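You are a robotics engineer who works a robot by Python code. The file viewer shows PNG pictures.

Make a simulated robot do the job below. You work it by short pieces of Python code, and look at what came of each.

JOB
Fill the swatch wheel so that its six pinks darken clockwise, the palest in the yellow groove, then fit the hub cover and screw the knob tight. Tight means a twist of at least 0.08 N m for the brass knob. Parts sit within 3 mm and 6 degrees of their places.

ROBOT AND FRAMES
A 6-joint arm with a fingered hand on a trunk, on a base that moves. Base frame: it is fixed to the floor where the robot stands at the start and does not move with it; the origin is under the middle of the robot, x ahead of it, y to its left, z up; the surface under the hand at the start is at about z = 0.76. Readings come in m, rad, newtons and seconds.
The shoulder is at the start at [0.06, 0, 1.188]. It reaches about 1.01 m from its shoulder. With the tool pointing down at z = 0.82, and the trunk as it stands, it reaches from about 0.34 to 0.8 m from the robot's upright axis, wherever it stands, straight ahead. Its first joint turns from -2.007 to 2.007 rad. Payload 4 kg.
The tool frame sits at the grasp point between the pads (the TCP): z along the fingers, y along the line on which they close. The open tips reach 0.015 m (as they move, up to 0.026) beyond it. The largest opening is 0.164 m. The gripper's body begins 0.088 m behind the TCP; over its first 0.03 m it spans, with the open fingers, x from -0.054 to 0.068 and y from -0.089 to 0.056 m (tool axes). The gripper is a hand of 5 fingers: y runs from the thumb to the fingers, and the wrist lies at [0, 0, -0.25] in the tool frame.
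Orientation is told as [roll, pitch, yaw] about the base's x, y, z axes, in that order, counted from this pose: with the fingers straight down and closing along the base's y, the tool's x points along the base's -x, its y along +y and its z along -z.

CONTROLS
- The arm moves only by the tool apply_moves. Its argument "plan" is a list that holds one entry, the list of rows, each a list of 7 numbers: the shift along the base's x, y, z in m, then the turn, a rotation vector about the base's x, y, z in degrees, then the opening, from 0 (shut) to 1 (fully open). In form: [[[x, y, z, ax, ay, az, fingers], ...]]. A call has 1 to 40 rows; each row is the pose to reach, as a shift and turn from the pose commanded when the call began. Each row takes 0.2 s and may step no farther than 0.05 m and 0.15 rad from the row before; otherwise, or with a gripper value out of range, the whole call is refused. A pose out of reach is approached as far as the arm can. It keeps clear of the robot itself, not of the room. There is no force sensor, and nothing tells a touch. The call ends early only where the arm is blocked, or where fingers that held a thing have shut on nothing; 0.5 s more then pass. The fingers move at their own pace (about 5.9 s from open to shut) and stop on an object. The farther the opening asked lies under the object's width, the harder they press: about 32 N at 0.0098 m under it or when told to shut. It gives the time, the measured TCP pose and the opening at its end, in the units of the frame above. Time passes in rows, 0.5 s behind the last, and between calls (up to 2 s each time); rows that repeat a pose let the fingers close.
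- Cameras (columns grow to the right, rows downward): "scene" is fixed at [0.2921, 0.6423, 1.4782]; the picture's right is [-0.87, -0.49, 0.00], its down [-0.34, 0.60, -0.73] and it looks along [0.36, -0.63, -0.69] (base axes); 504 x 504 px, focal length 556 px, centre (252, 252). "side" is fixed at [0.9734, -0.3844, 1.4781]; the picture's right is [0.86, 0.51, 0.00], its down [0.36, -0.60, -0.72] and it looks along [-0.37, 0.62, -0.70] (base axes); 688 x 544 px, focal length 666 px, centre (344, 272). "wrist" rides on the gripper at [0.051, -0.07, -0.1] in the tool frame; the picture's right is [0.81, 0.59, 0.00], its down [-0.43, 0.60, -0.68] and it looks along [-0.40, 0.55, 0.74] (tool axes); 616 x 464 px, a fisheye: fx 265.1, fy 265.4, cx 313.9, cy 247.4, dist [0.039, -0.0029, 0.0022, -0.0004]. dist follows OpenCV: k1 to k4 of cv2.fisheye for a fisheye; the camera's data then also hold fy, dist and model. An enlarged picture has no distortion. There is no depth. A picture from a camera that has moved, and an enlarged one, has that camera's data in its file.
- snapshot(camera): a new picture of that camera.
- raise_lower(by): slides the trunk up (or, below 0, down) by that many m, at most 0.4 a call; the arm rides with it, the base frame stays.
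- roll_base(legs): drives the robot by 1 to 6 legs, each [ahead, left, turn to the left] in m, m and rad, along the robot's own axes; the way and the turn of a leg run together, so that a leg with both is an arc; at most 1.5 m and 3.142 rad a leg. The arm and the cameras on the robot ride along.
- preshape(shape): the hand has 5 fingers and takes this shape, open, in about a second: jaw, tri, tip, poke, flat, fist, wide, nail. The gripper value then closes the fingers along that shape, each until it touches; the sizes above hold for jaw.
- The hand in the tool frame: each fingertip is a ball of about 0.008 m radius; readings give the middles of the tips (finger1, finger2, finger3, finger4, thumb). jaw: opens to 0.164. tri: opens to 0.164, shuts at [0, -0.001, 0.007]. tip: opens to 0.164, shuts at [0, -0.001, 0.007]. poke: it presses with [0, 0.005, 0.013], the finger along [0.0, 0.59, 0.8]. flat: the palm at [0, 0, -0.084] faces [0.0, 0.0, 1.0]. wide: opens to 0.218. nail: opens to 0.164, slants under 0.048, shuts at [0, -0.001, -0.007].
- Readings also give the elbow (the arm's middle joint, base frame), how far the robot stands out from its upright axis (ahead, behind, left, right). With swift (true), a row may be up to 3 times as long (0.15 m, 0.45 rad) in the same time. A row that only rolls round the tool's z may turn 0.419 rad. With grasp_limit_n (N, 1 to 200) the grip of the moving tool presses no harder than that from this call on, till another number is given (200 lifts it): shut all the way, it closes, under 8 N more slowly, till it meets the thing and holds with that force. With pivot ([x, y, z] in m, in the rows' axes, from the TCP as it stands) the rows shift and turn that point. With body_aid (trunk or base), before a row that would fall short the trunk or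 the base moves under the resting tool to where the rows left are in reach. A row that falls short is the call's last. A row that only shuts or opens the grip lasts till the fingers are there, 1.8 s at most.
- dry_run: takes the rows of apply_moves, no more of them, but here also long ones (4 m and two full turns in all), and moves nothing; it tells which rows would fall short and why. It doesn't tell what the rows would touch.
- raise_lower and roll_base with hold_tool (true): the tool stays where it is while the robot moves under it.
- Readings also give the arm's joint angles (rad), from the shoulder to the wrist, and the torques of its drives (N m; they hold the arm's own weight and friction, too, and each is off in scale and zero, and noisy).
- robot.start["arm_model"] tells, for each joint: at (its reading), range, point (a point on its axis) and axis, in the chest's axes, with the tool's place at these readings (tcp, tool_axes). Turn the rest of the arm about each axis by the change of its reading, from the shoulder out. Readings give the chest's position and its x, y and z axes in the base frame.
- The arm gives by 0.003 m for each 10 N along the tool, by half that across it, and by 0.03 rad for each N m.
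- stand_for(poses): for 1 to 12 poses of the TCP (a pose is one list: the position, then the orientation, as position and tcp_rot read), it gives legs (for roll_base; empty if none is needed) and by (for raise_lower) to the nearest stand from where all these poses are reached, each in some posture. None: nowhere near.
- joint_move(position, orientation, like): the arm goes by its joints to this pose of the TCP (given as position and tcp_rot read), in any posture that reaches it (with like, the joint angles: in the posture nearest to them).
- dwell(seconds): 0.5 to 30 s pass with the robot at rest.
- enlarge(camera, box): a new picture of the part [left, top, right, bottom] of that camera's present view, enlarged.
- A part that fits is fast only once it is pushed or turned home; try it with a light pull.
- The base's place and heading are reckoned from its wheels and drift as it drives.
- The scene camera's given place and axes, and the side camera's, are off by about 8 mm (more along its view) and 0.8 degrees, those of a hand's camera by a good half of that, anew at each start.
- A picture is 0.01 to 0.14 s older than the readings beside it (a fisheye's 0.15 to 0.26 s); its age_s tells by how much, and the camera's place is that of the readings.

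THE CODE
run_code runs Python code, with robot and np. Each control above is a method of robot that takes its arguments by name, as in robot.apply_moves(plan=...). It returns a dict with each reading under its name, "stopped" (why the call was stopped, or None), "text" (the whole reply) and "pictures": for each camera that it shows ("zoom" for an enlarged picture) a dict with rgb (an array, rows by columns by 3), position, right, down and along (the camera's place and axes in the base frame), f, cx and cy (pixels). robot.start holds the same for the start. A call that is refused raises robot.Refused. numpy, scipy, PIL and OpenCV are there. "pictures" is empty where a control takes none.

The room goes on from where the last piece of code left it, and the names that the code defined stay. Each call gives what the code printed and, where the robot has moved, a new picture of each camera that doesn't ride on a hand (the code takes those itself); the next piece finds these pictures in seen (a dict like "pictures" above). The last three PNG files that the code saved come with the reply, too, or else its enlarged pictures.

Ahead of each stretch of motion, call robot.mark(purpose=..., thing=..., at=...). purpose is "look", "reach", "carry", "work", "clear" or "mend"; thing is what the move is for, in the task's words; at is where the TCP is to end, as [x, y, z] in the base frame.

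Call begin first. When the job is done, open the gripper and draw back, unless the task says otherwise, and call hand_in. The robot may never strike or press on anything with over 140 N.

Request:
begin()

```text
The code runs in /workdir/runs/start0.
time_s: 0.0
position: [0.5364, -0.0177, 1.1061]
tcp_rot: [0.0, 0.002, 0.001]
opening: 0.1641
shape: jaw
fingertips: [[0.0851, -0.0279, 0.0066], [0.0532, 0.0738, 0.0067], [-0.0524, 0.073, 0.0064], [-0.085, -0.0279, 0.0064], [-0.0001, -0.0899, 0.0064]]
joint angles: [0.04, 0.195, 0.0, 1.906, 0.0, 1.042, -1.611]
joint torques: [0.05, -10.31, -0.56, -9.53, -0.03, 0.13, 0.14]
elbow: [0.165, -0.004, 1.5268]
trunk travel left (down, up): [-0.716, 0.274]
robot x, y, heading: [-0.0022, -0.0036, 0.002]
stands out: [0.633, 0.308, 0.308, 0.308]
chest position: [0.0016, 0.0007, 1.1885]
chest axes: [[1.0, 0.0, -0.0012], [0.0, 1.0, -0.0008], [0.0012, 0.0008, 1.0]]
at 0 s; pictures: scene, side
```

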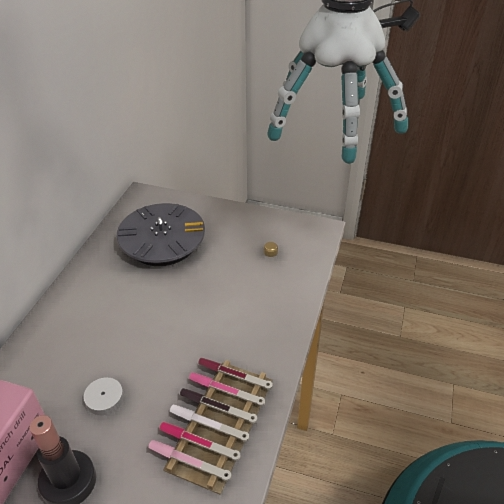

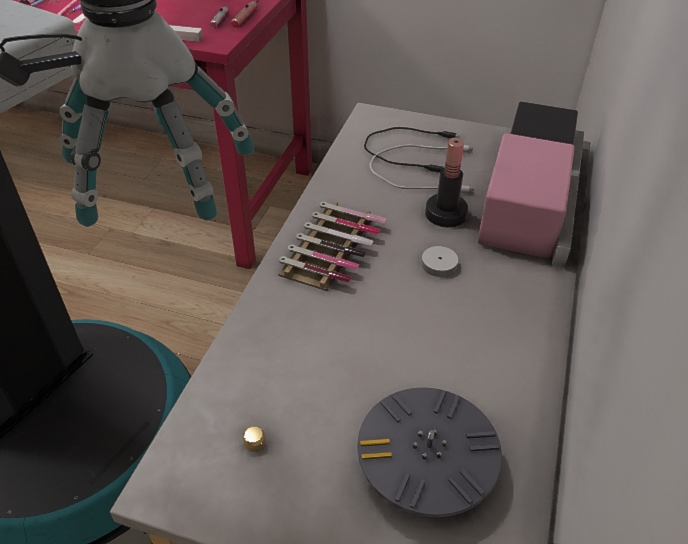

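```python
from PIL import Image
import cv2, json
print(robot.start.keys())
print(robot.start['arm_model'])
def save(p,name): Image.fromarray(np.asarray(p['rgb']).astype(np.uint8)).save(name)
Z={}
def zoom(cam,box,name):
    r=robot.enlarge(camera=cam,box=box); p=r['pictures']['zoom']; Z[name]=p; save(p,name+'.png'); return p
p=zoom('scene',[140,345,290,495],'sc_rack')
print({k:v for k,v in p.items() if k!='rgb'}, p['rgb'].shape)
p=zoom('side',[270,185,395,310],'si_rack')
p=zoom('side',[350,375,510,535],'si_wheel')
print({k:v for k,v in p.items() if k!='rgb'}, p['rgb'].shape)
```

```text
dict_keys(['stopped', 'text', 'time_s', 'position', 'tcp_rot', 'opening', 'shape', 'fingertips', 'joint angles', 'joint torques', 'elbow', 'trunk travel left (down, up)', 'robot x, y, heading', 'stands out', 'chest position', 'chest axes', 'pictures', 'arm_model'])
{'at': [0.03979, 0.19478, 0.0, 1.90538, -0.00017, 1.04161, -1.61059], 'range': [[-1.95477, 1.95477], [-0.31416, 2.70526], [0.0, 0.0], [0.03491, 2.56563], [-2.86234, 2.86234], [-1.41372, 1.41372], [-3.00197, 3.00197]], 'point': [[0.0587, -0.0009, -0.0996], [0.0586, -0.0009, 0.0004], [0.079, -0.0018, 0.1043], [0.1646, -0.0054, 0.3391], [0.2959, -0.0106, 0.3075], [0.5331, -0.02, 0.169], [0.5332, -0.0199, 0.099]], 'axis': [[0.0012, 0.0008, -1.0], [0.0398, 0.9992, 0.0008], [0.0, 0.0, 0.0], [0.0398, 0.9992, 0.0008], [0.863, -0.0339, -0.504], [0.0397, 0.9992, 0.0007], [0.0011, 0.0007, -1.0]], 'slides': [False, False, False, False, False, False, False], 'tcp': [0.5334, -0.0198, -0.081], 'tool_axes': [[-1.0, 0.0, -0.0011], [0.0, 1.0, 0.0007], [0.0011, 0.0007, -1.0]]}
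{'position': array([0.2921, 0.6423, 1.4782]), 'right': array([-0.8702, -0.4927,  0.    ]), 'down': array([-0.3378,  0.5966, -0.728 ]), 'along': array([ 0.3586, -0.6335, -0.6856]), 'f': 1868.3, 'cx': 376.3, 'cy': -312.5, 'age_s': 0.077} (504, 504, 3)
{'position': array([ 0.9734, -0.3844,  1.4781]), 'right': array([0.8598, 0.5107, 0.    ]), 'down': array([ 0.3551, -0.5979, -0.7187]), 'along': array([-0.367 ,  0.6179, -0.6954]), 'f': 2264.8, 'cx': 51.6, 'cy': -350.2, 'age_s': 0.112} (544, 688, 3)
at 0 s; pictures: sc_rack.png, si_rack.png, si_wheel.png
```

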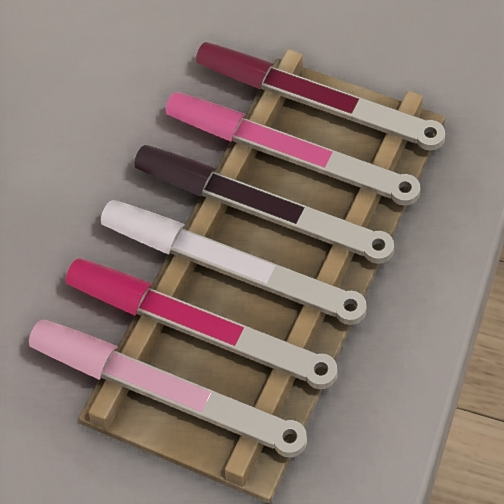

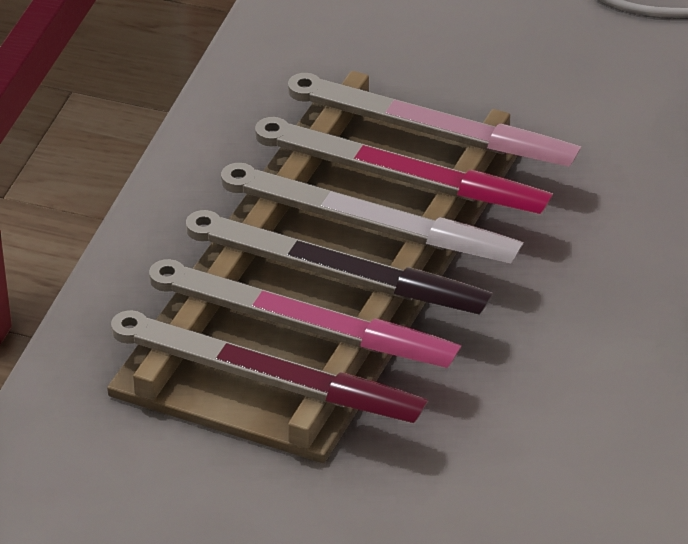

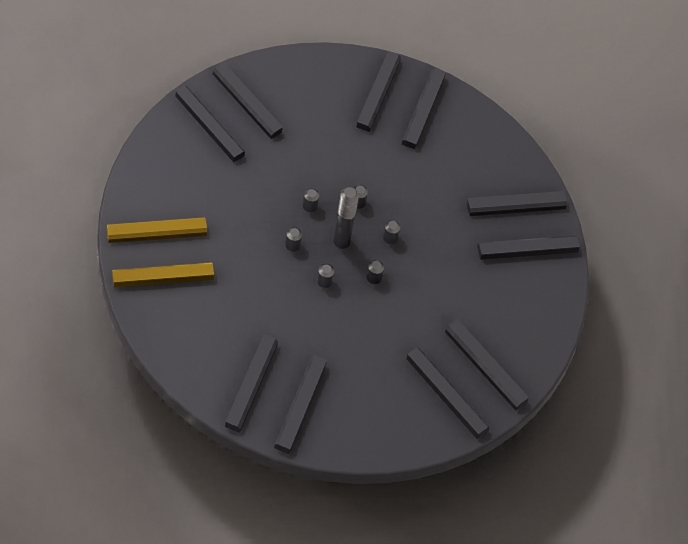

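```python
p=zoom('scene',[110,185,210,285],'sc_wheel')
a=zoom('scene',[250,228,292,270],'sc_knob');b=zoom('scene',[73,366,133,426],'sc_cover')
c=zoom('side',[229,418,279,458],'si_knob');d=zoom('side',[405,232,476,288],'si_cover')
Image.fromarray(np.hstack([a['rgb'],b['rgb']])).save('m1.png')
Image.fromarray(np.hstack([c['rgb'],d['rgb']])).save('m2.png')
save(p,'sc_wheel.png')
```

```text
at 0 s; pictures: m1.png, m2.png, sc_wheel.png
```

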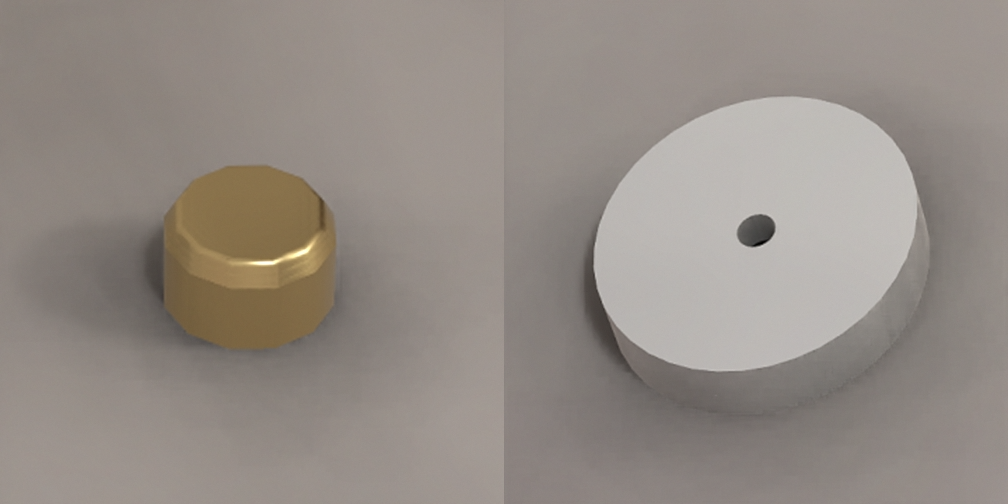

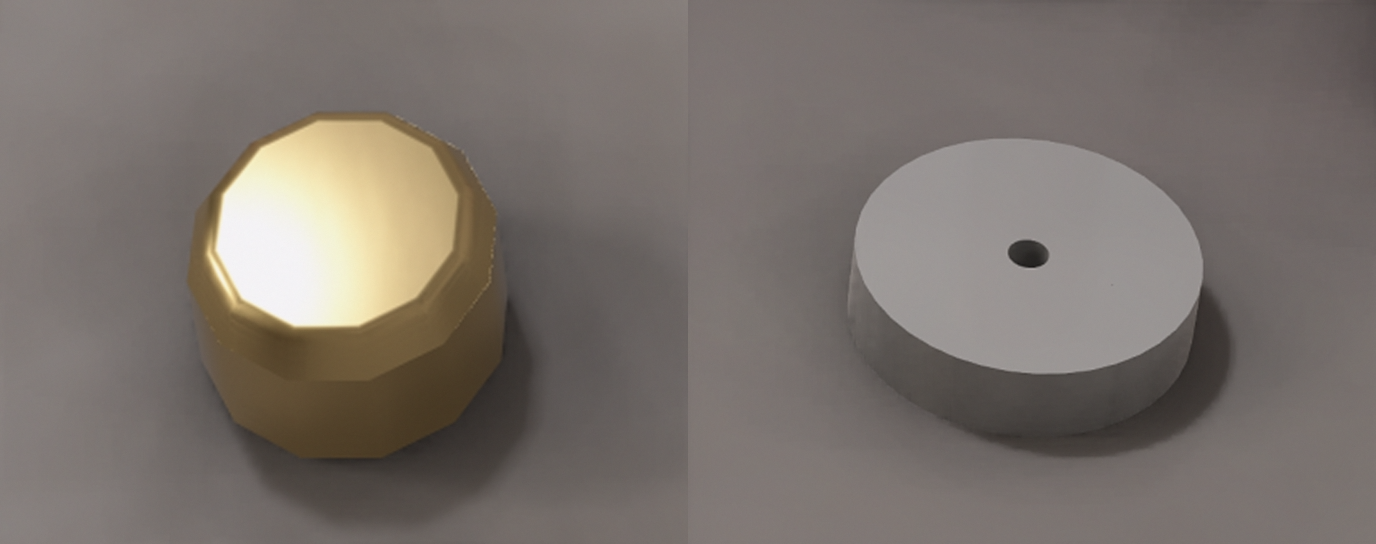

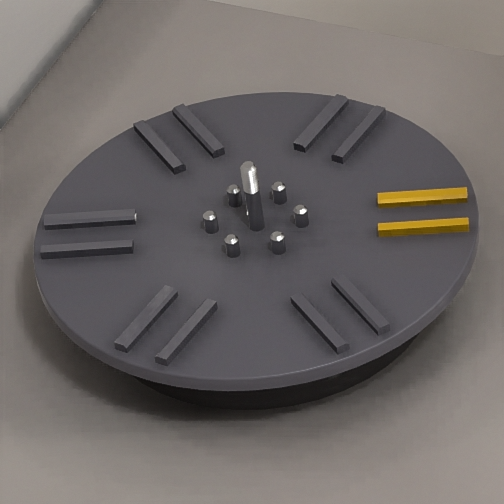

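```python
r=robot.snapshot(camera='wrist'); w0=r['pictures']['wrist']; save(w0,'w0.png'); print({k:v for k,v in w0.items() if k!='rgb'}); print(r['text'])
a=zoom('scene',[255,20,425,190],'sc_hand'); b=zoom('side',[40,60,270,242],'si_hand')
```

```text
{'position': array([ 0.4859, -0.0882,  1.2042]), 'right': array([-0.8093,  0.5873,  0.0009]), 'down': array([0.4335, 0.5962, 0.6757]), 'along': array([ 0.3964,  0.5473, -0.7372]), 'f': 265.1, 'cx': 313.9, 'cy': 247.4, 'fy': 265.4, 'dist': array([ 0.039 , -0.0029,  0.0022, -0.0004]), 'model': 'fisheye', 'age_s': 0.182}
taken
at 0 s; pictures: w0.png, sc_hand.png, si_hand.png
```

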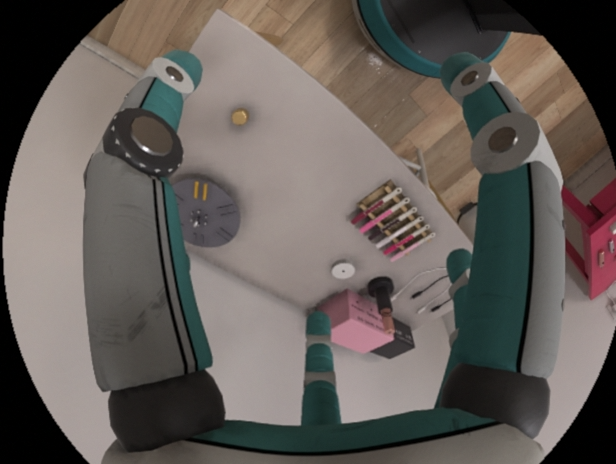

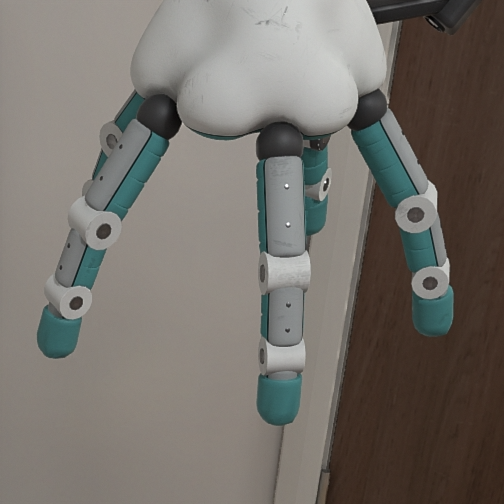

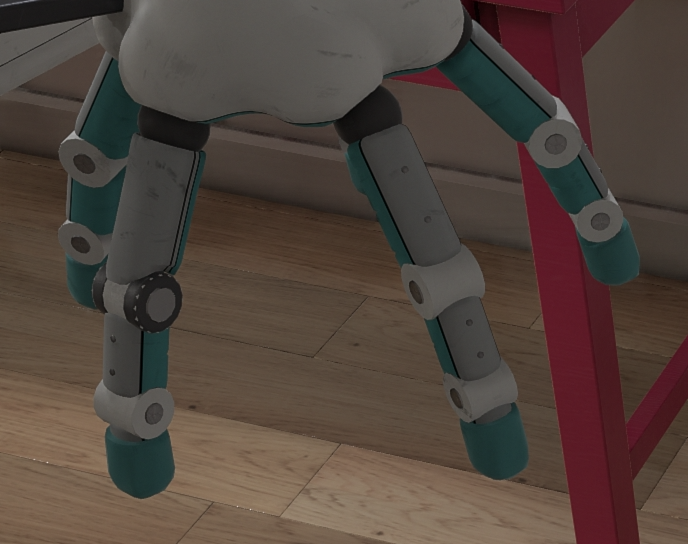

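```python
from scipy.spatial.transform import Rotation as Rot
from scipy.optimize import least_squares
np.set_printoptions(precision=4,suppress=True,linewidth=150)
R0=np.diag([-1.,1,-1])
def Rtool(rpy): return Rot.from_euler('xyz',rpy).as_matrix()@R0
def camR(p):
    M=np.array([p['right'],p['down'],p['along']],float); u,s,vt=np.linalg.svd(M); return u@vt
def ray0(p,uv):
    d=camR(p).T@np.array([(uv[0]-p['cx'])/p['f'],(uv[1]-p['cy'])/p['f'],1]); return np.array(p['position']),d/np.linalg.norm(d)
def tri(rs):
    A=np.zeros((3,3));b=np.zeros(3)
    for o,d in rs:
        M=np.eye(3)-np.outer(d,d);A+=M;b+=M@o
    X=np.linalg.solve(A,b); return X,[np.linalg.norm(np.cross(X-o,d)) for o,d in rs]
def proj0(p,X):
    c=camR(p)@(np.array(X)-p['position']); return np.array([p['cx']+p['f']*c[0]/c[2],p['cy']+p['f']*c[1]/c[2]])
eyes_sc=[(430,132),(404,187),(378,244),(350,305),(321,369),(290,436)]
eyes_si=[(129,323),(166,271),(203,221),(238,174),(272,127),(304,83)]
for a,b in zip(eyes_sc,eyes_si): print(tri([ray0(Z['sc_rack'],a),ray0(Z['si_rack'],b)]))
print('post',tri([ray0(Z['sc_wheel'],(248,165)),ray0(Z['si_wheel'],(349,192))]))
print('postbase',tri([ray0(Z['sc_wheel'],(256,225)),ray0(Z['si_wheel'],(343,241))]))
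print('knob',tri([ray0(Z['sc_knob'],(250,212)),ray0(Z['si_knob'],(337,222))]))
print('cover',tri([ray0(Z['sc_cover'],(252,230)),ray0(Z['si_cover'],(340,253))]))
print('yellow',tri([ray0(Z['sc_wheel'],(467,191)),ray0(Z['si_wheel'],(113,274))]))
s=robot.start
T=np.array(s['position'])+np.array(s['fingertips'])@Rtool(s['tcp_rot']).T
for t in T: print(t,proj0(Z['sc_hand'],t),proj0(Z['si_hand'],t))
```

```text
(array([0.5017, 0.2235, 0.7671]), [np.float64(0.00017790609893517266), np.float64(0.0001779060989353225)])
(array([0.4979, 0.2534, 0.7675]), [np.float64(0.0004946451409658329), np.float64(0.0004946451409657732)])
(array([0.4943, 0.2831, 0.768 ]), [np.float64(0.0002628783573341762), np.float64(0.0002628783573339469)])
(array([0.4907, 0.3128, 0.7678]), [np.float64(0.0003069083112357319), np.float64(0.0003069083112358008)])
(array([0.4869, 0.3427, 0.7683]), [np.float64(0.00019237426819638737), np.float64(0.0001923742681964598)])
(array([0.4832, 0.3721, 0.7684]), [np.float64(0.00031803490550371284), np.float64(0.00031803490550369565)])
post (array([0.8412, 0.0307, 0.8107]), [np.float64(0.002641937749735069), np.float64(0.002641937749734997)])
postbase (array([0.842 , 0.0305, 0.7807]), [np.float64(0.0027112543057234008), np.float64(0.002711254305723024)])
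knob (array([ 0.6454, -0.0529,  0.7609]), [np.float64(0.0007909353443041671), np.float64(0.0007909353443040947)])
cover (array([0.7091, 0.3553, 0.7625]), [np.float64(0.0011945965462167114), np.float64(0.0011945965462167127)])
yellow (array([ 0.7805, -0.0227,  0.7837]), [np.float64(0.0022052584116186444), np.float64(0.0022052584116186123)])
[ 0.4513 -0.0457  1.0997] [430.1268 274.4454] [ 81.6491 286.0822]
[0.4831 0.056  1.0995] [280.0232 361.1662] [361.6659 173.4821]
[0.5887 0.0554 1.0996] [ 60.4775 297.3262] [596.23   258.2305]
[ 0.6214 -0.0455  1.0995] [ 97.0646 189.4077] [480.2422 449.9682]
[ 0.5366 -0.1076  1.0997] [305.2708 177.6815] [124.4645 470.7095]
at 0 s; pictures: none, as the robot has not moved
```

```python
a=zoom('scene',[142,410,236,504],'sc_st6'); b=zoom('side',[274,235,356,300],'si_st1'); c=zoom('side',[404,422,456,463],'si_pins')
a=zoom('scene',[143,208,179,244],'sc_pins')
save(Z['sc_st6'],'a.png');save(Z['si_st1'],'b.png')
def hs(*ps):
    ims=[p['rgb'] if isinstance(p,dict) else p for p in ps]; H=max(i.shape[0] for i in ims)
    return np.hstack([np.pad(i,((0,H-i.shape[0]),(0,0),(0,0))) for i in ims]).astype(np.uint8)
Image.fromarray(hs(Z['sc_pins'],Z['si_pins'])).save('c.png')
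```

```text
at 0 s; pictures: a.png, b.png, c.png
```

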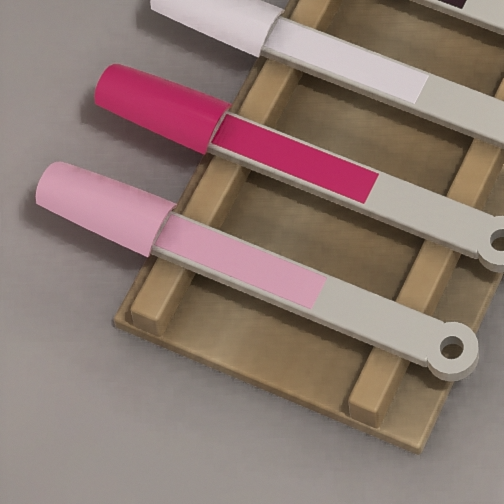

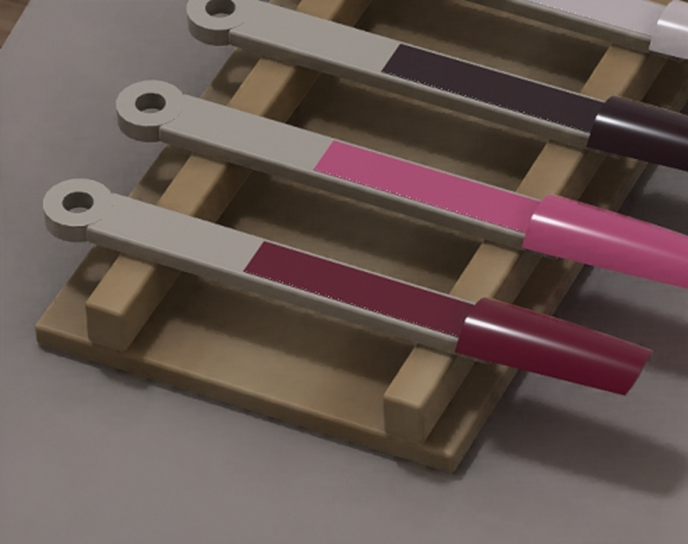

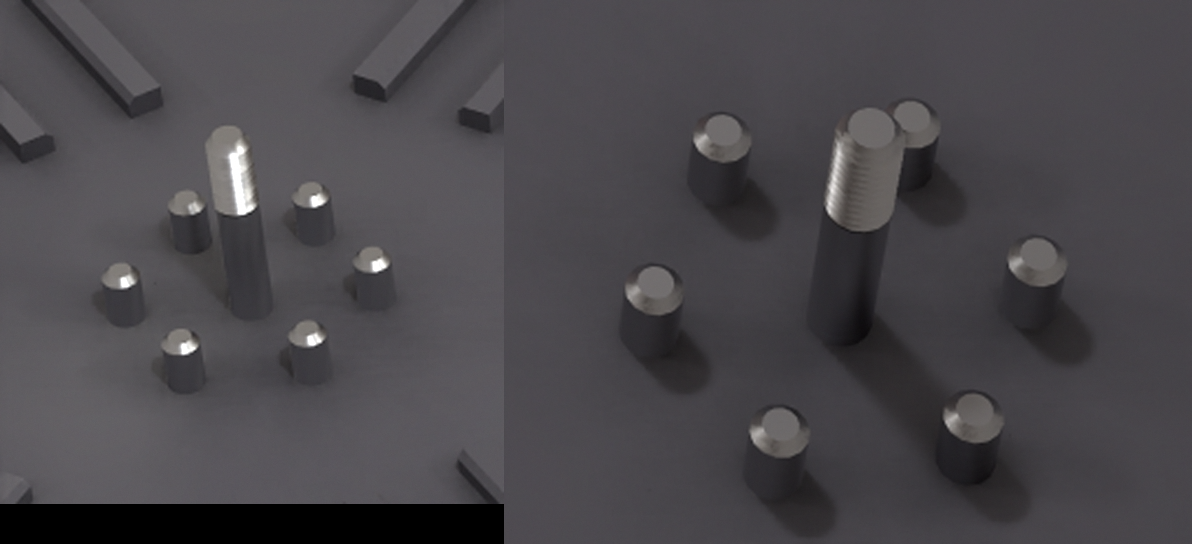

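```python
a=zoom('wrist',[160,170,260,250],'w0_wheel'); b=zoom('wrist',[340,175,450,265],'w0_rack'); c=zoom('wrist',[215,98,265,136],'w0_knob'); d=zoom('wrist',[318,250,368,288],'w0_cover')
print({k:v for k,v in a.items() if k!='rgb'},a['rgb'].shape)
save(a,'a.png');save(b,'b.png');Image.fromarray(hs(c,d)).save('c.png')
```

```text
{'position': array([ 0.4859, -0.0882,  1.2042]), 'right': array([-0.8093,  0.5873,  0.0009]), 'down': array([0.4335, 0.5962, 0.6757]), 'along': array([ 0.3964,  0.5473, -0.7372]), 'f': 1342.0, 'cx': 892.3, 'cy': 524.7, 'age_s': 0.182} (616, 616, 3)
at 0 s; pictures: a.png, b.png, c.png
```

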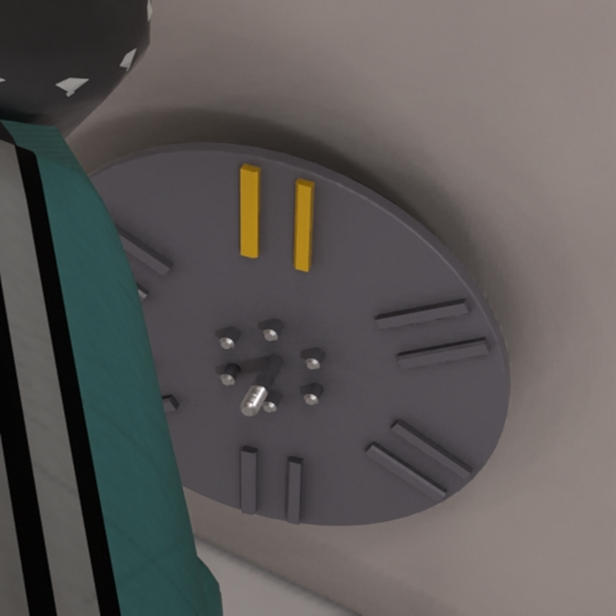

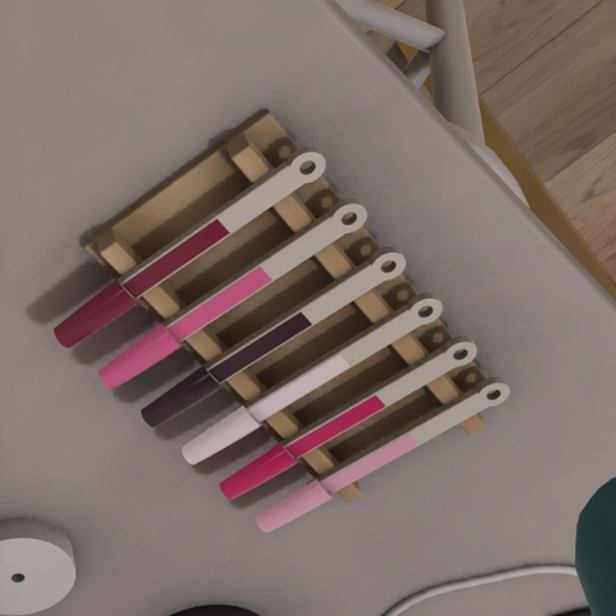

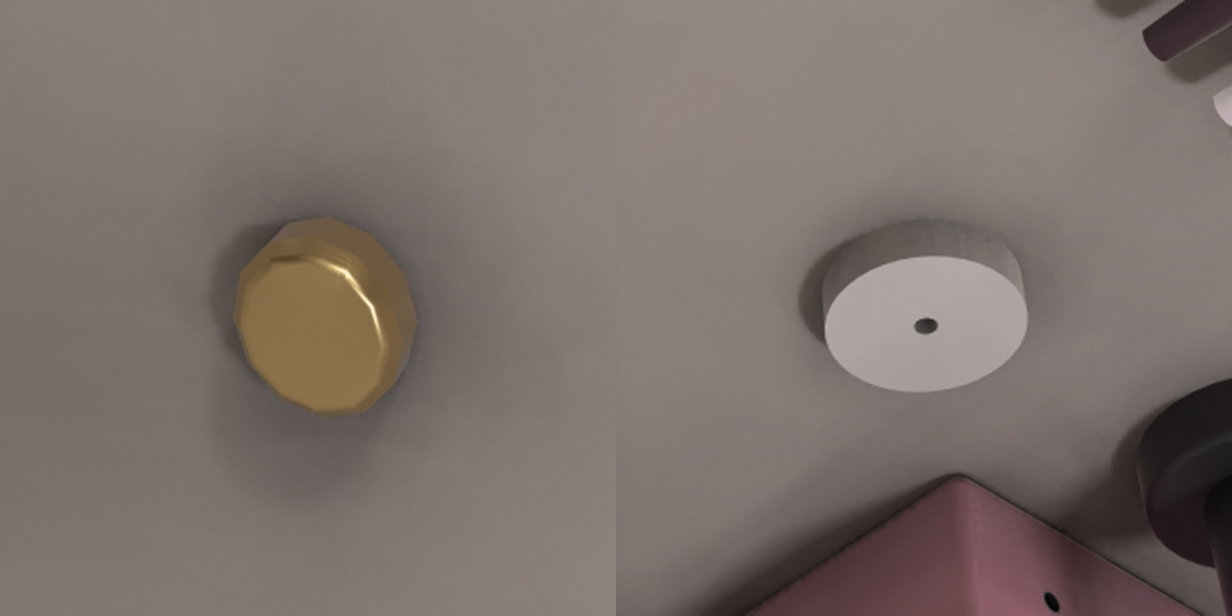

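```python
S0=robot.start['pictures']
def un(zp,cam,uv): # zoom px -> base px
    b=S0[cam]; return np.array([(uv[0]-zp['cx'])/zp['f']*b['f']+b['cx'],(uv[1]-zp['cy'])/zp['f']*b['f']+b['cy']])
tipsc={0:(433,316),1:(279,403),2:(57,338),4:(310,218)}
tipsi={0:(95,281),2:(613,258),3:(497,447),4:(140,465)}
ims=[]
for k,uv in tipsc.items():
    u,v=un(Z['sc_hand'],'scene',uv); p=zoom('scene',[int(u-21),int(v-21),int(u-21)+42,int(v-21)+42],f'sc_t{k}'); ims.append(p['rgb'][102:402,102:402])
ims2=[]
for k,uv in tipsi.items():
    u,v=un(Z['si_hand'],'side',uv); p=zoom('side',[int(u-43),int(v-34),int(u-43)+86,int(v-34)+68],f'si_t{k}'); ims2.append(p['rgb'][122:422,194:494])
Image.fromarray(np.vstack([hs(*ims),hs(*ims2)])).save('a.png')
print(Rtool(s['tcp_rot']).T@(w0['position']-np.array(s['position'])))
print(s['position'],s['tcp_rot'])
```

```text
[ 0.0508 -0.0704 -0.098 ]
[0.5364, -0.0177, 1.1061] [0.0, 0.002, 0.001]
at 0 s; pictures: si_t3.png, si_t4.png, a.png
```

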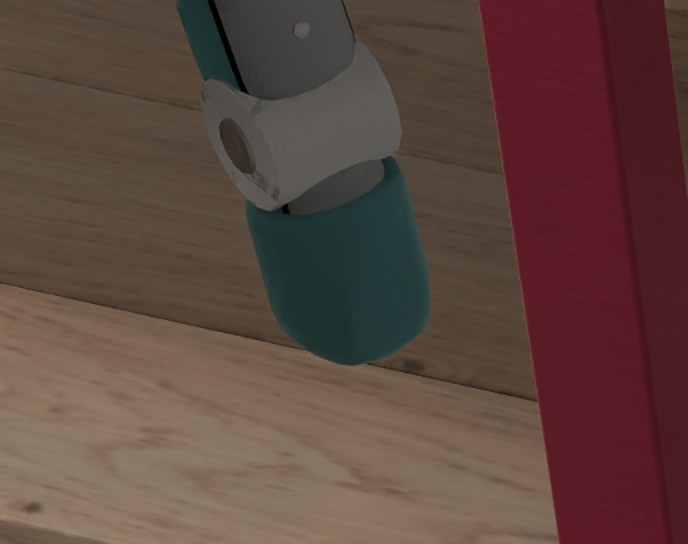

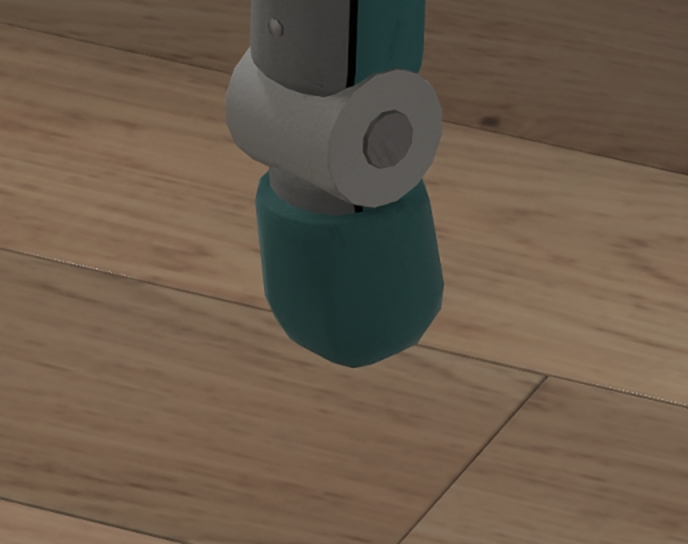

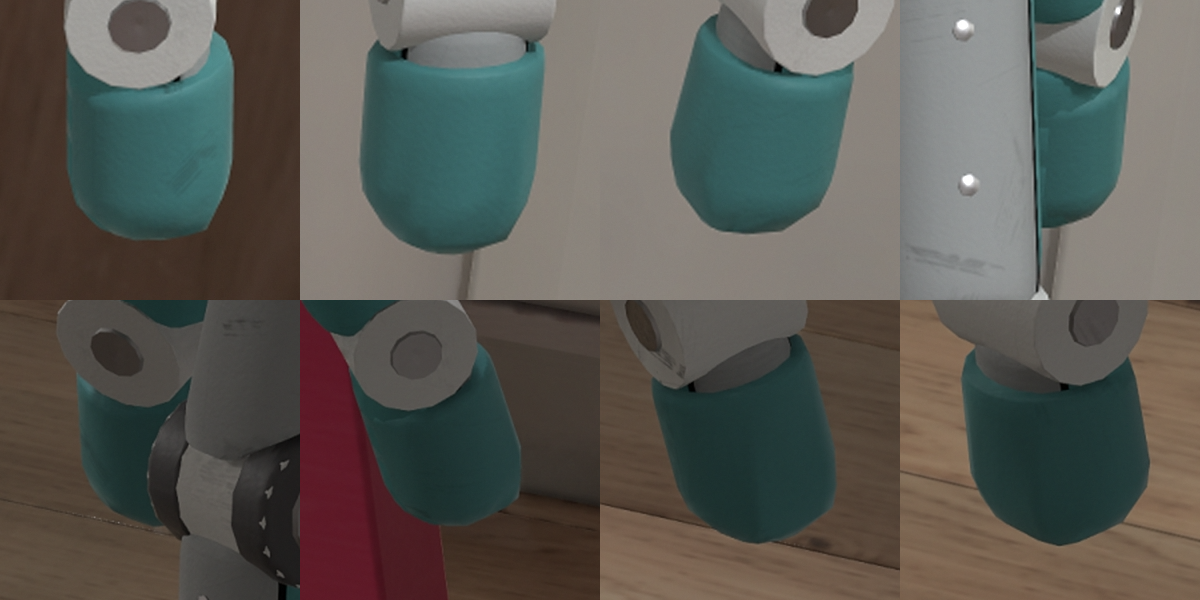

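```python
# observations: (camera, picture dict, point name, uv, sigma_m)
OBS=[]; KNOWN={}
def add(cam,pn,name,uv,sig=0.0004): OBS.append((cam,pn,name,np.array(uv,float),sig))
eyes_w=[(307.5,166),(349.5,217.5),(388.5,266),(426,311),(461,354),(494,394)]
for i in range(6):
    add('scene','sc_rack',f'eye{i}',eyes_sc[i]);add('side','si_rack',f'eye{i}',eyes_si[i]);add('wrist','w0_rack',f'eye{i}',eyes_w[i])
# pins: 0 = yellow, then clockwise seen from above
pin_sc=[(372,254),(307,328),(180,336),(120,271),(186,198),(310,190)]
pin_si=[(655-504,283),(723-504,131),(912-504,117),(1038-504,256),(974-504,411),(780-504,425)]
pin_w=[(270,335),(313,362),(311,399),(270,406),(227,380),(226,344)]
for i in range(6):
    add('scene','sc_pins',f'pin{i}',pin_sc[i],.0002);add('side','si_pins',f'pin{i}',pin_si[i],.0002);add('wrist','w0_wheel',f'pin{i}',pin_w[i],.0008)
add('scene','sc_pins','post',(227,137),.0002);add('side','si_pins','post',(871-504,129),.0002);add('wrist','w0_wheel','post',(249,409),.001)
add('scene','sc_knob','knob',(250,212));add('side','si_knob','knob',(337,222));add('wrist','w0_knob','knob',(311,337),.0008)
add('scene','sc_cover','cover',(252,230));add('side','si_cover','cover',(340,253));add('wrist','w0_cover','cover',(926-616,325))
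for k,uv in {0:(150,165),1:(147,172),2:(153,160)}.items(): add('scene',f'sc_t{k}',f'T0_{k}',np.array(uv)+102,.0012)
for k,uv in {2:(148,158),3:(157,168),4:(158,163)}.items(): add('side',f'si_t{k}',f'T0_{k}',np.array(uv)+(194,122),.0012)
for k in range(5): KNOWN[f'T0_{k}']=T[k]
CAL={c:np.zeros(6) for c in('scene','side','wrist')}
def camfix(cam,p,cal=None):
    d=(cal or CAL)[cam]; Rc=camR(p)
    return np.array(p['position'])+Rc.T@d[:3], Rot.from_rotvec(d[3:]).as_matrix()@Rc
def proj(cam,p,X,cal=None):
    if isinstance(p,str): p=Z[p]
    o,Rc=camfix(cam,p,cal); c=(np.array(X)-o)@Rc.T
    return np.stack([p['cx']+p['f']*c[...,0]/c[...,2],p['cy']+p['f']*c[...,1]/c[...,2]],-1)
def ray(cam,p,uv):
    if isinstance(p,str): p=Z[p]
    o,Rc=camfix(cam,p); d=Rc.T@np.array([(uv[0]-p['cx'])/p['f'],(uv[1]-p['cy'])/p['f'],1]); return o,d/np.linalg.norm(d)
def onz(cam,p,uv,z):
    o,d=ray(cam,p,uv); return o+d*(z-o[2])/d[2]
PTS={}
def BA(verbose=True):
    names=sorted({o[2] for o in OBS if o[2] not in KNOWN})
    for n in names:
        if n not in PTS: PTS[n]=tri([ray(o[0],o[1],o[3]) for o in OBS if o[2]==n])[0]
    def unpack(x):
        return {c:x[6*i:6*i+6] for i,c in enumerate(('scene','side','wrist'))},{n:x[18+3*i:21+3*i] for i,n in enumerate(names)}
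    def f(x):
        cal,P=unpack(x); r=[]
        for cam,pn,n,uv,sig in OBS:
            X=KNOWN[n] if n in KNOWN else P[n]; p=Z[pn]
            dep=np.dot(X-p['position'],p['along'])
            r+=list((proj(cam,p,X,cal)-uv)*dep/p['f']/sig)
        for c,k in(('scene',1),('side',1),('wrist',.55)):
            r+=list(cal[c]/(k*np.array([.005,.005,.009,.009,.009,.009])))
        for g in('eye','pin'):
            zs=np.array([P[f'{g}{i}'][2] for i in range(6)]); r+=list((zs-zs.mean())/.0002)
        return np.array(r)
    x0=np.concatenate([CAL[c] for c in('scene','side','wrist')]+[PTS[n] for n in names])
    sol=least_squares(f,x0,x_scale=1e-3); cal,P=unpack(sol.x); CAL.update(cal); PTS.update(P)
    sd=np.sqrt(np.diag(np.linalg.inv(sol.jac.T@sol.jac)))
    if verbose:
        print('cost',2*sol.cost,len(sol.fun)-len(x0))
        for c in CAL: print(c,CAL[c])
        for i,n in enumerate(names): print(n,P[n],sd[18+3*i:21+3*i])
        for i,o in enumerate(OBS):
            if np.abs(sol.fun[2*i:2*i+2]).max()>2: print('  out',o[:3],sol.fun[2*i:2*i+2])
BA()
```

```text
cost 24.91634001176633 69
scene [ 0.0061 -0.0098  0.0039 -0.0122  0.0054  0.0083]
side [-0.0044  0.0003 -0.0022 -0.0004  0.0003  0.0014]
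wrist [-0.0007  0.0038  0.0079  0.0046  0.0017 -0.0026]
cover [0.7109 0.3406 0.776 ] [0.002  0.0024 0.0022]
eye0 [0.5067 0.2085 0.7815] [0.0016 0.0017 0.002 ]
eye1 [0.5027 0.2382 0.7815] [0.0016 0.0018 0.002 ]
eye2 [0.499  0.2677 0.7815] [0.0017 0.0019 0.002 ]
eye3 [0.495  0.2973 0.7815] [0.0017 0.0021 0.002 ]
eye4 [0.4911 0.3269 0.7815] [0.0018 0.0022 0.002 ]
eye5 [0.4872 0.3562 0.7814] [0.0019 0.0023 0.002 ]
knob [ 0.6512 -0.0645  0.7803] [0.0015 0.0014 0.0021]
pin0 [0.8299 0.0091 0.8062] [0.002  0.0016 0.0021]
pin1 [0.8283 0.0259 0.8062] [0.002  0.0017 0.0021]
pin2 [0.842  0.0357 0.8062] [0.0021 0.0017 0.0021]
pin3 [0.8573 0.0288 0.8061] [0.0021 0.0017 0.0022]
pin4 [0.859  0.012  0.8061] [0.0021 0.0017 0.0022]
pin5 [0.8453 0.0022 0.8062] [0.0021 0.0017 0.0022]
post [0.8436 0.0191 0.828 ] [0.002  0.0017 0.002 ]
at 0 s; pictures: none, as the robot has not moved
```

```python
C=np.mean([PTS[f'pin{i}'] for i in range(6)],0); print(C)
for i in range(6):
    d=PTS[f'pin{i}']-C; print(i,np.hypot(*d[:2]),np.degrees(np.arctan2(d[1],d[0])))
def T2(a,b): return tri([ray(*a),ray(*b)])
def zat(cam,p,uv,xy):
    o,d=ray(cam,p,uv); t=np.dot(np.array(xy[:2])-o[:2],d[:2])/np.dot(d[:2],d[:2]); return (o+t*d)
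print('postbase',zat('side','si_pins',(841-504,318),C), zat('scene','sc_pins',(251,305),C))
# yellow rail top corners
for a,b in[((467,187),(113,277)),((377,194),(214,271)),((469,225),(107,225)),((378,231),(205,218))]:
    X,e=T2(('scene','sc_wheel',a),('side','si_wheel',b)); d=X-C; print(X,e[0],np.hypot(*d[:2]),np.degrees(np.arctan2(d[1],d[0])))
# stick 0 in side zoom
ez=PTS['eye0'][2]
e0=onz('side','si_st1',(77,202),ez); print('eye',e0)
pts={'ring l':(43,201),'ring r':(111,202),'hole l':(62,202),'hole r':(92,202),'near0':(88,224),'far0':(111,195),'nearcol':(243,271),'farcol':(264,241),'near end':(458,335),'tipfar':(651,351),'tipnear':(626,395)}
ax=onz('side','si_st1',pts['near end'],ez)-onz('side','si_st1',pts['near0'],ez); ax/=np.linalg.norm(ax); ay=np.cross([0,0,1],ax); print('ang',np.degrees(np.arctan2(ax[1],ax[0])))
for k,uv in pts.items():
    X=onz('side','si_st1',uv,ez)-e0; print(k,round(X@ax,4),round(X@ay,4))
X=onz('side','si_st1',(88,224),ez); print('thick',zat('side','si_st1',(89,242),X)-X)
for uv,uv2 in[((122,314),(123,351)),((418,408),(418,445))]:
    X=onz('side','si_st1',uv,ez-.005); print('rail',(X-e0)@ax,(X-e0)@ay,zat('side','si_st1',uv2,X)-X)
d=PTS['eye5']-PTS['eye0'];print(np.linalg.norm(d)/5,np.degrees(np.arctan2(d[1],d[0]))-90)
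# cover
cz=PTS['cover'][2]
for uv in[(855-688,243),(1203-688,268),(1040-688,373),(1015-688,138)]: print('cov r',np.linalg.norm(onz('side','si_cover',uv,cz)-PTS['cover']))
X=onz('side','si_cover',(1040-688,373),cz); print(zat('side','si_cover',(1032-688,434),X))
kz=PTS['knob'][2]
print('knob w',np.linalg.norm(onz('scene','sc_knob',(164,245),kz-.004)-onz('scene','sc_knob',(335,245),kz-.004)))
o,d=ray('scene','sc_knob',(250,349)); h=d[:2]/np.linalg.norm(d[:2]); print(zat('scene','sc_knob',(250,349),PTS['knob'][:2]-h*.013),zat('scene','sc_knob',(250,288),PTS['knob'][:2]-h*.013))
print('pin w',np.linalg.norm(onz('side','si_pins',(748-504,440),.803)-onz('side','si_pins',(808-504,440),.803)),'post w',np.linalg.norm(onz('side','si_pins',(827-504,200),.818)-onz('side','si_pins',(895-504,200),.818)), zat('side','si_pins',(860-504,201),C))
print('cover hole',np.linalg.norm(onz('side','si_cover',(1007-688,253),cz)-onz('side','si_cover',(1049-688,253),cz)))
for i,uv in enumerate([(310,90),(283,142),(254,198),(224,255),(192,317),(158,383)]):
    c=Z['sc_rack']['rgb'][uv[1]-3:uv[1]+4,uv[0]-3:uv[0]+4].reshape(-1,3).mean(0); print(i,c,c@[.299,.587,.114])
```

```text
[0.8436 0.019  0.8061]
0 0.016892293150739243 -144.26642702394236
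1 0.016847362218063187 155.75228173812295
2 0.016845100115893494 95.67898375072267
3 0.016855156435464792 35.69896335481651
4 0.016846865334229796 -24.268452318221687
5 0.016812679620787106 -84.21700639078452
postbase [0.8438 0.019  0.7983] [0.8437 0.019  0.7986]
[ 0.7848 -0.0354  0.8032] 7.194405291962622e-05 0.08011642416657655 -137.28294674605635
[ 0.8125 -0.0156  0.8024] 2.3816158668858596e-06 0.046488734873148675 -131.97146653176995
[ 0.7727 -0.0185  0.8018] 0.0001448802817920025 0.08017522982398187 -152.14713206079693
[0.8002 0.0013 0.8016] 3.044238670124931e-05 0.0468558960657873 -157.7978994896462
eye [0.5065 0.2088 0.7815]
ang 7.714573993855412
ring l -0.0059 -0.0022
ring r 0.0057 0.0025
hole l -0.0025 -0.0011
hole r 0.0025 0.0011
near0 0.0045 -0.0045
far0 0.0049 0.0041
nearcol 0.036 -0.0046
farcol 0.0361 0.004
near end 0.0786 -0.0045
tipfar 0.112 0.0053
tipnear 0.1122 -0.0067
thick [-0.0001 -0.0001 -0.0045]
rail 0.018257888691720413 -0.018765706617016938 [-0.0003 -0.0002 -0.0094]
rail 0.07751538532227426 -0.019654656995073728 [-0.0002 -0.0001 -0.0094]
0.02980032594640375 7.517411893161025
cov r 0.02771630247790599
cov r 0.027766260765732118
cov r 0.027773485587531833
cov r 0.02763180383657144
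[0.7243 0.3162 0.7626]
knob w 0.026948572712501125
[ 0.6444 -0.0534  0.7629] [ 0.6447 -0.0532  0.776 ]
pin w 0.0051594930862734235 post w 0.005846086699453605 [0.8438 0.019  0.817 ]
cover hole 0.0067339294718135765
0 [111.551   33.7143  54.7143] 59.381469387755104
1 [199.0408  88.8367 133.7551] 126.90844897959184
2 [54.4286 36.0612 40.4082] 42.04861224489795
3 [206.8776 197.0612 198.4286] 200.15218367346938
4 [181.0408  43.2653  92.4898] 90.07177551020408
5 [203.6735 152.9184 169.6531] 170.00189795918365
at 0 s; pictures: none, as the robot has not moved
```

```python
Z['sc0']=S0['scene'];Z['si0']=S0['side']
for uv in[(551,540),(562,420),(574,290)]: print('wall side',onz('side','si0',uv,.762))
for uv in[(133,183),(70,257),(3,343)]: print('wall scene',onz('scene','sc0',uv,.762))
for uv in[(344,222),(318,320),(265,500)]: print('edge',onz('scene','sc0',uv,.762))
print('leg foot',onz('scene','sc0',(303,428),0))
print('drill top',T2(('scene','sc0',(41,424)),('side','si0',(456,142))),'drill base',onz('side','si0',(446,210),.78))
print('box',onz('side','si0',(479,243),.762),onz('side','si0',(552,258),.762))
a=zoom('wrist',[330,0,530,240],'w0_floor'); b=zoom('side',[470,330,688,544],'si_wall'); c=zoom('scene',[143,432,183,472],'sc_nail');d=zoom('side',[325,262,360,290],'si_nail')
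save(a,'a.png');save(b,'b.png');Image.fromarray(hs(c,d)).save('c.png')
```

```text
wall side [1.0017 0.0032 0.762 ]
wall side [0.9645 0.1599 0.762 ]
wall side [0.9091 0.3939 0.762 ]
wall scene [ 1.0234 -0.1113  0.762 ]
wall scene [0.9738 0.1371 0.762 ]
wall scene [0.9228 0.3439 0.762 ]
edge [ 0.5662 -0.221   0.762 ]
edge [0.5013 0.0423 0.762 ]
edge [0.4316 0.352  0.762 ]
leg foot [ 0.5854 -0.1824  0.    ]
drill top (array([0.6679, 0.4608, 0.9056]), [np.float64(1.2955147136730692e-05), np.float64(1.295514713669203e-05)]) drill base [0.6709 0.4492 0.78  ]
box [0.7447 0.4201 0.762 ] [0.8579 0.446  0.762 ]
at 0 s; pictures: a.png, b.png, c.png
```

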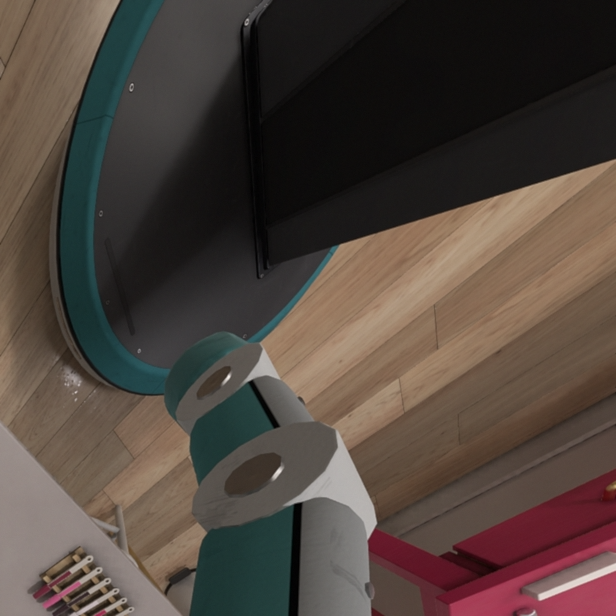

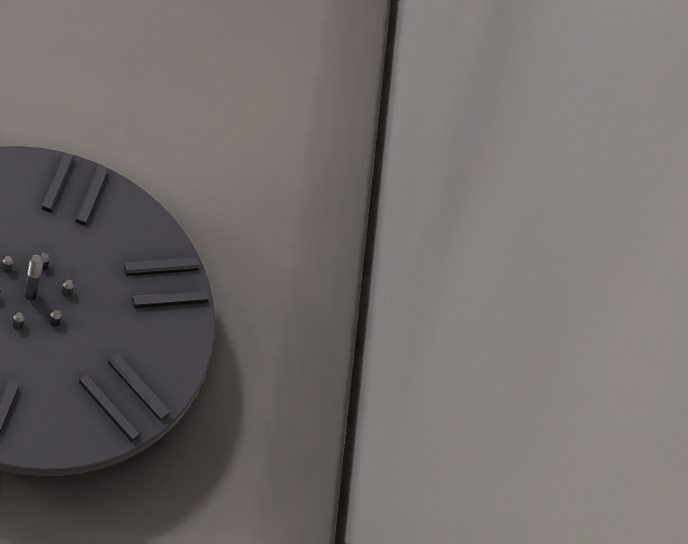

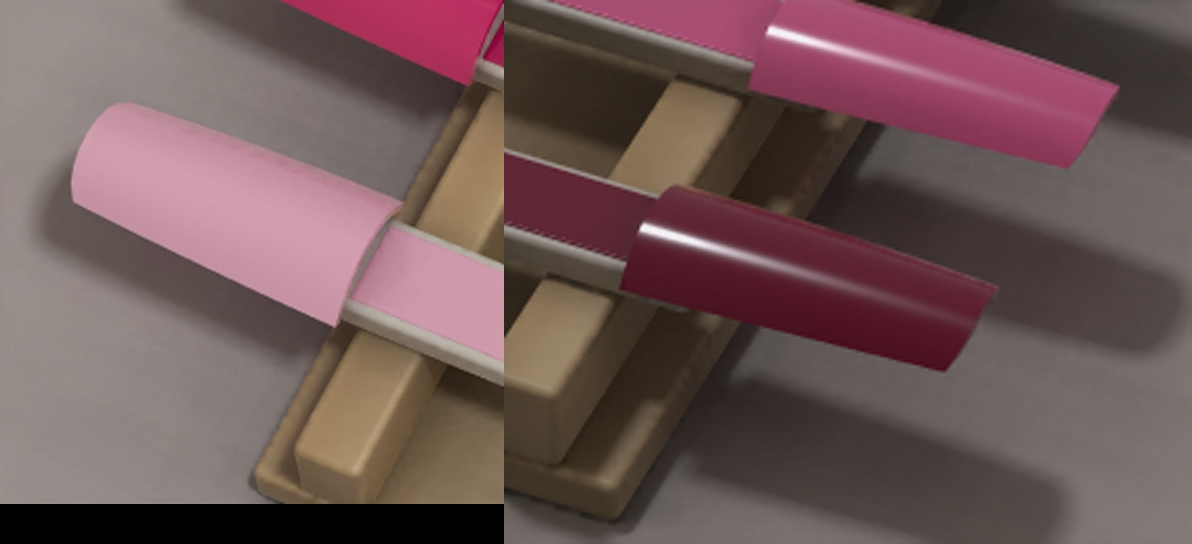

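```python
a0=np.radians(7.55); U=np.array([np.cos(a0),np.sin(a0),0])
g=PTS['eye3']+0.045*U
robot.mark(purpose='reach',thing='palest pink swatch',at=[float(g[0]),float(g[1]),0.787])
r=robot.roll_base(legs=[[0.16,0,0]]); print(r['text'])
r=robot.preshape(shape='tip'); print(r['text']); last=r
```

```text
time_s: 2.0
position: [0.6971, -0.0171, 1.1051]
tcp_rot: [-0.002, 0.004, 0.001]
opening: 0.1641
shape: jaw
fingertips: [[0.0851, -0.0279, 0.0066], [0.0532, 0.0738, 0.0067], [-0.0524, 0.073, 0.0064], [-0.085, -0.0279, 0.0064], [-0.0001, -0.0899, 0.0064]]
joint angles: [0.038, 0.195, 0.0, 1.904, -0.002, 1.044, -1.609]
joint torques: [0.0, -10.89, -0.68, -9.01, -0.01, 0.06, 0.17]
elbow: [0.3268, -0.0031, 1.5272]
trunk travel left (down, up): [-0.716, 0.274]
robot x, y, heading: [0.1576, 0.0039, -0.002]
stands out: [0.633, 0.332, 0.308, 0.308]
chest position: [0.1617, 0.0019, 1.188]
chest axes: [[1.0, 0.0004, -0.0015], [-0.0004, 1.0, -0.0008], [0.0015, 0.0008, 1.0]]
time_s: 2.9
position: [0.6967, -0.0171, 1.1053]
tcp_rot: [-0.002, 0.002, 0.001]
opening: 0.1641
shape: tip
fingertips: [[0.1112, -0.0357, -0.0083], [0.0532, 0.0738, 0.0067], [-0.0524, 0.073, 0.0064], [-0.1107, -0.0358, -0.0097], [-0.0001, -0.0899, 0.0064]]
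joint angles: [0.038, 0.195, 0.0, 1.904, -0.002, 1.044, -1.609]
joint torques: [-0.01, -10.54, -0.67, -9.21, -0.02, 0.13, 0.16]
elbow: [0.3268, -0.0031, 1.5272]
trunk travel left (down, up): [-0.716, 0.274]
robot x, y, heading: [0.1576, 0.0039, -0.002]
stands out: [0.66, 0.332, 0.308, 0.308]
chest position: [0.1613, 0.0019, 1.1881]
chest axes: [[1.0, 0.0005, -0.0012], [-0.0005, 1.0, -0.0008], [0.0012, 0.0008, 1.0]]
at 3 s; pictures: scene, side
```

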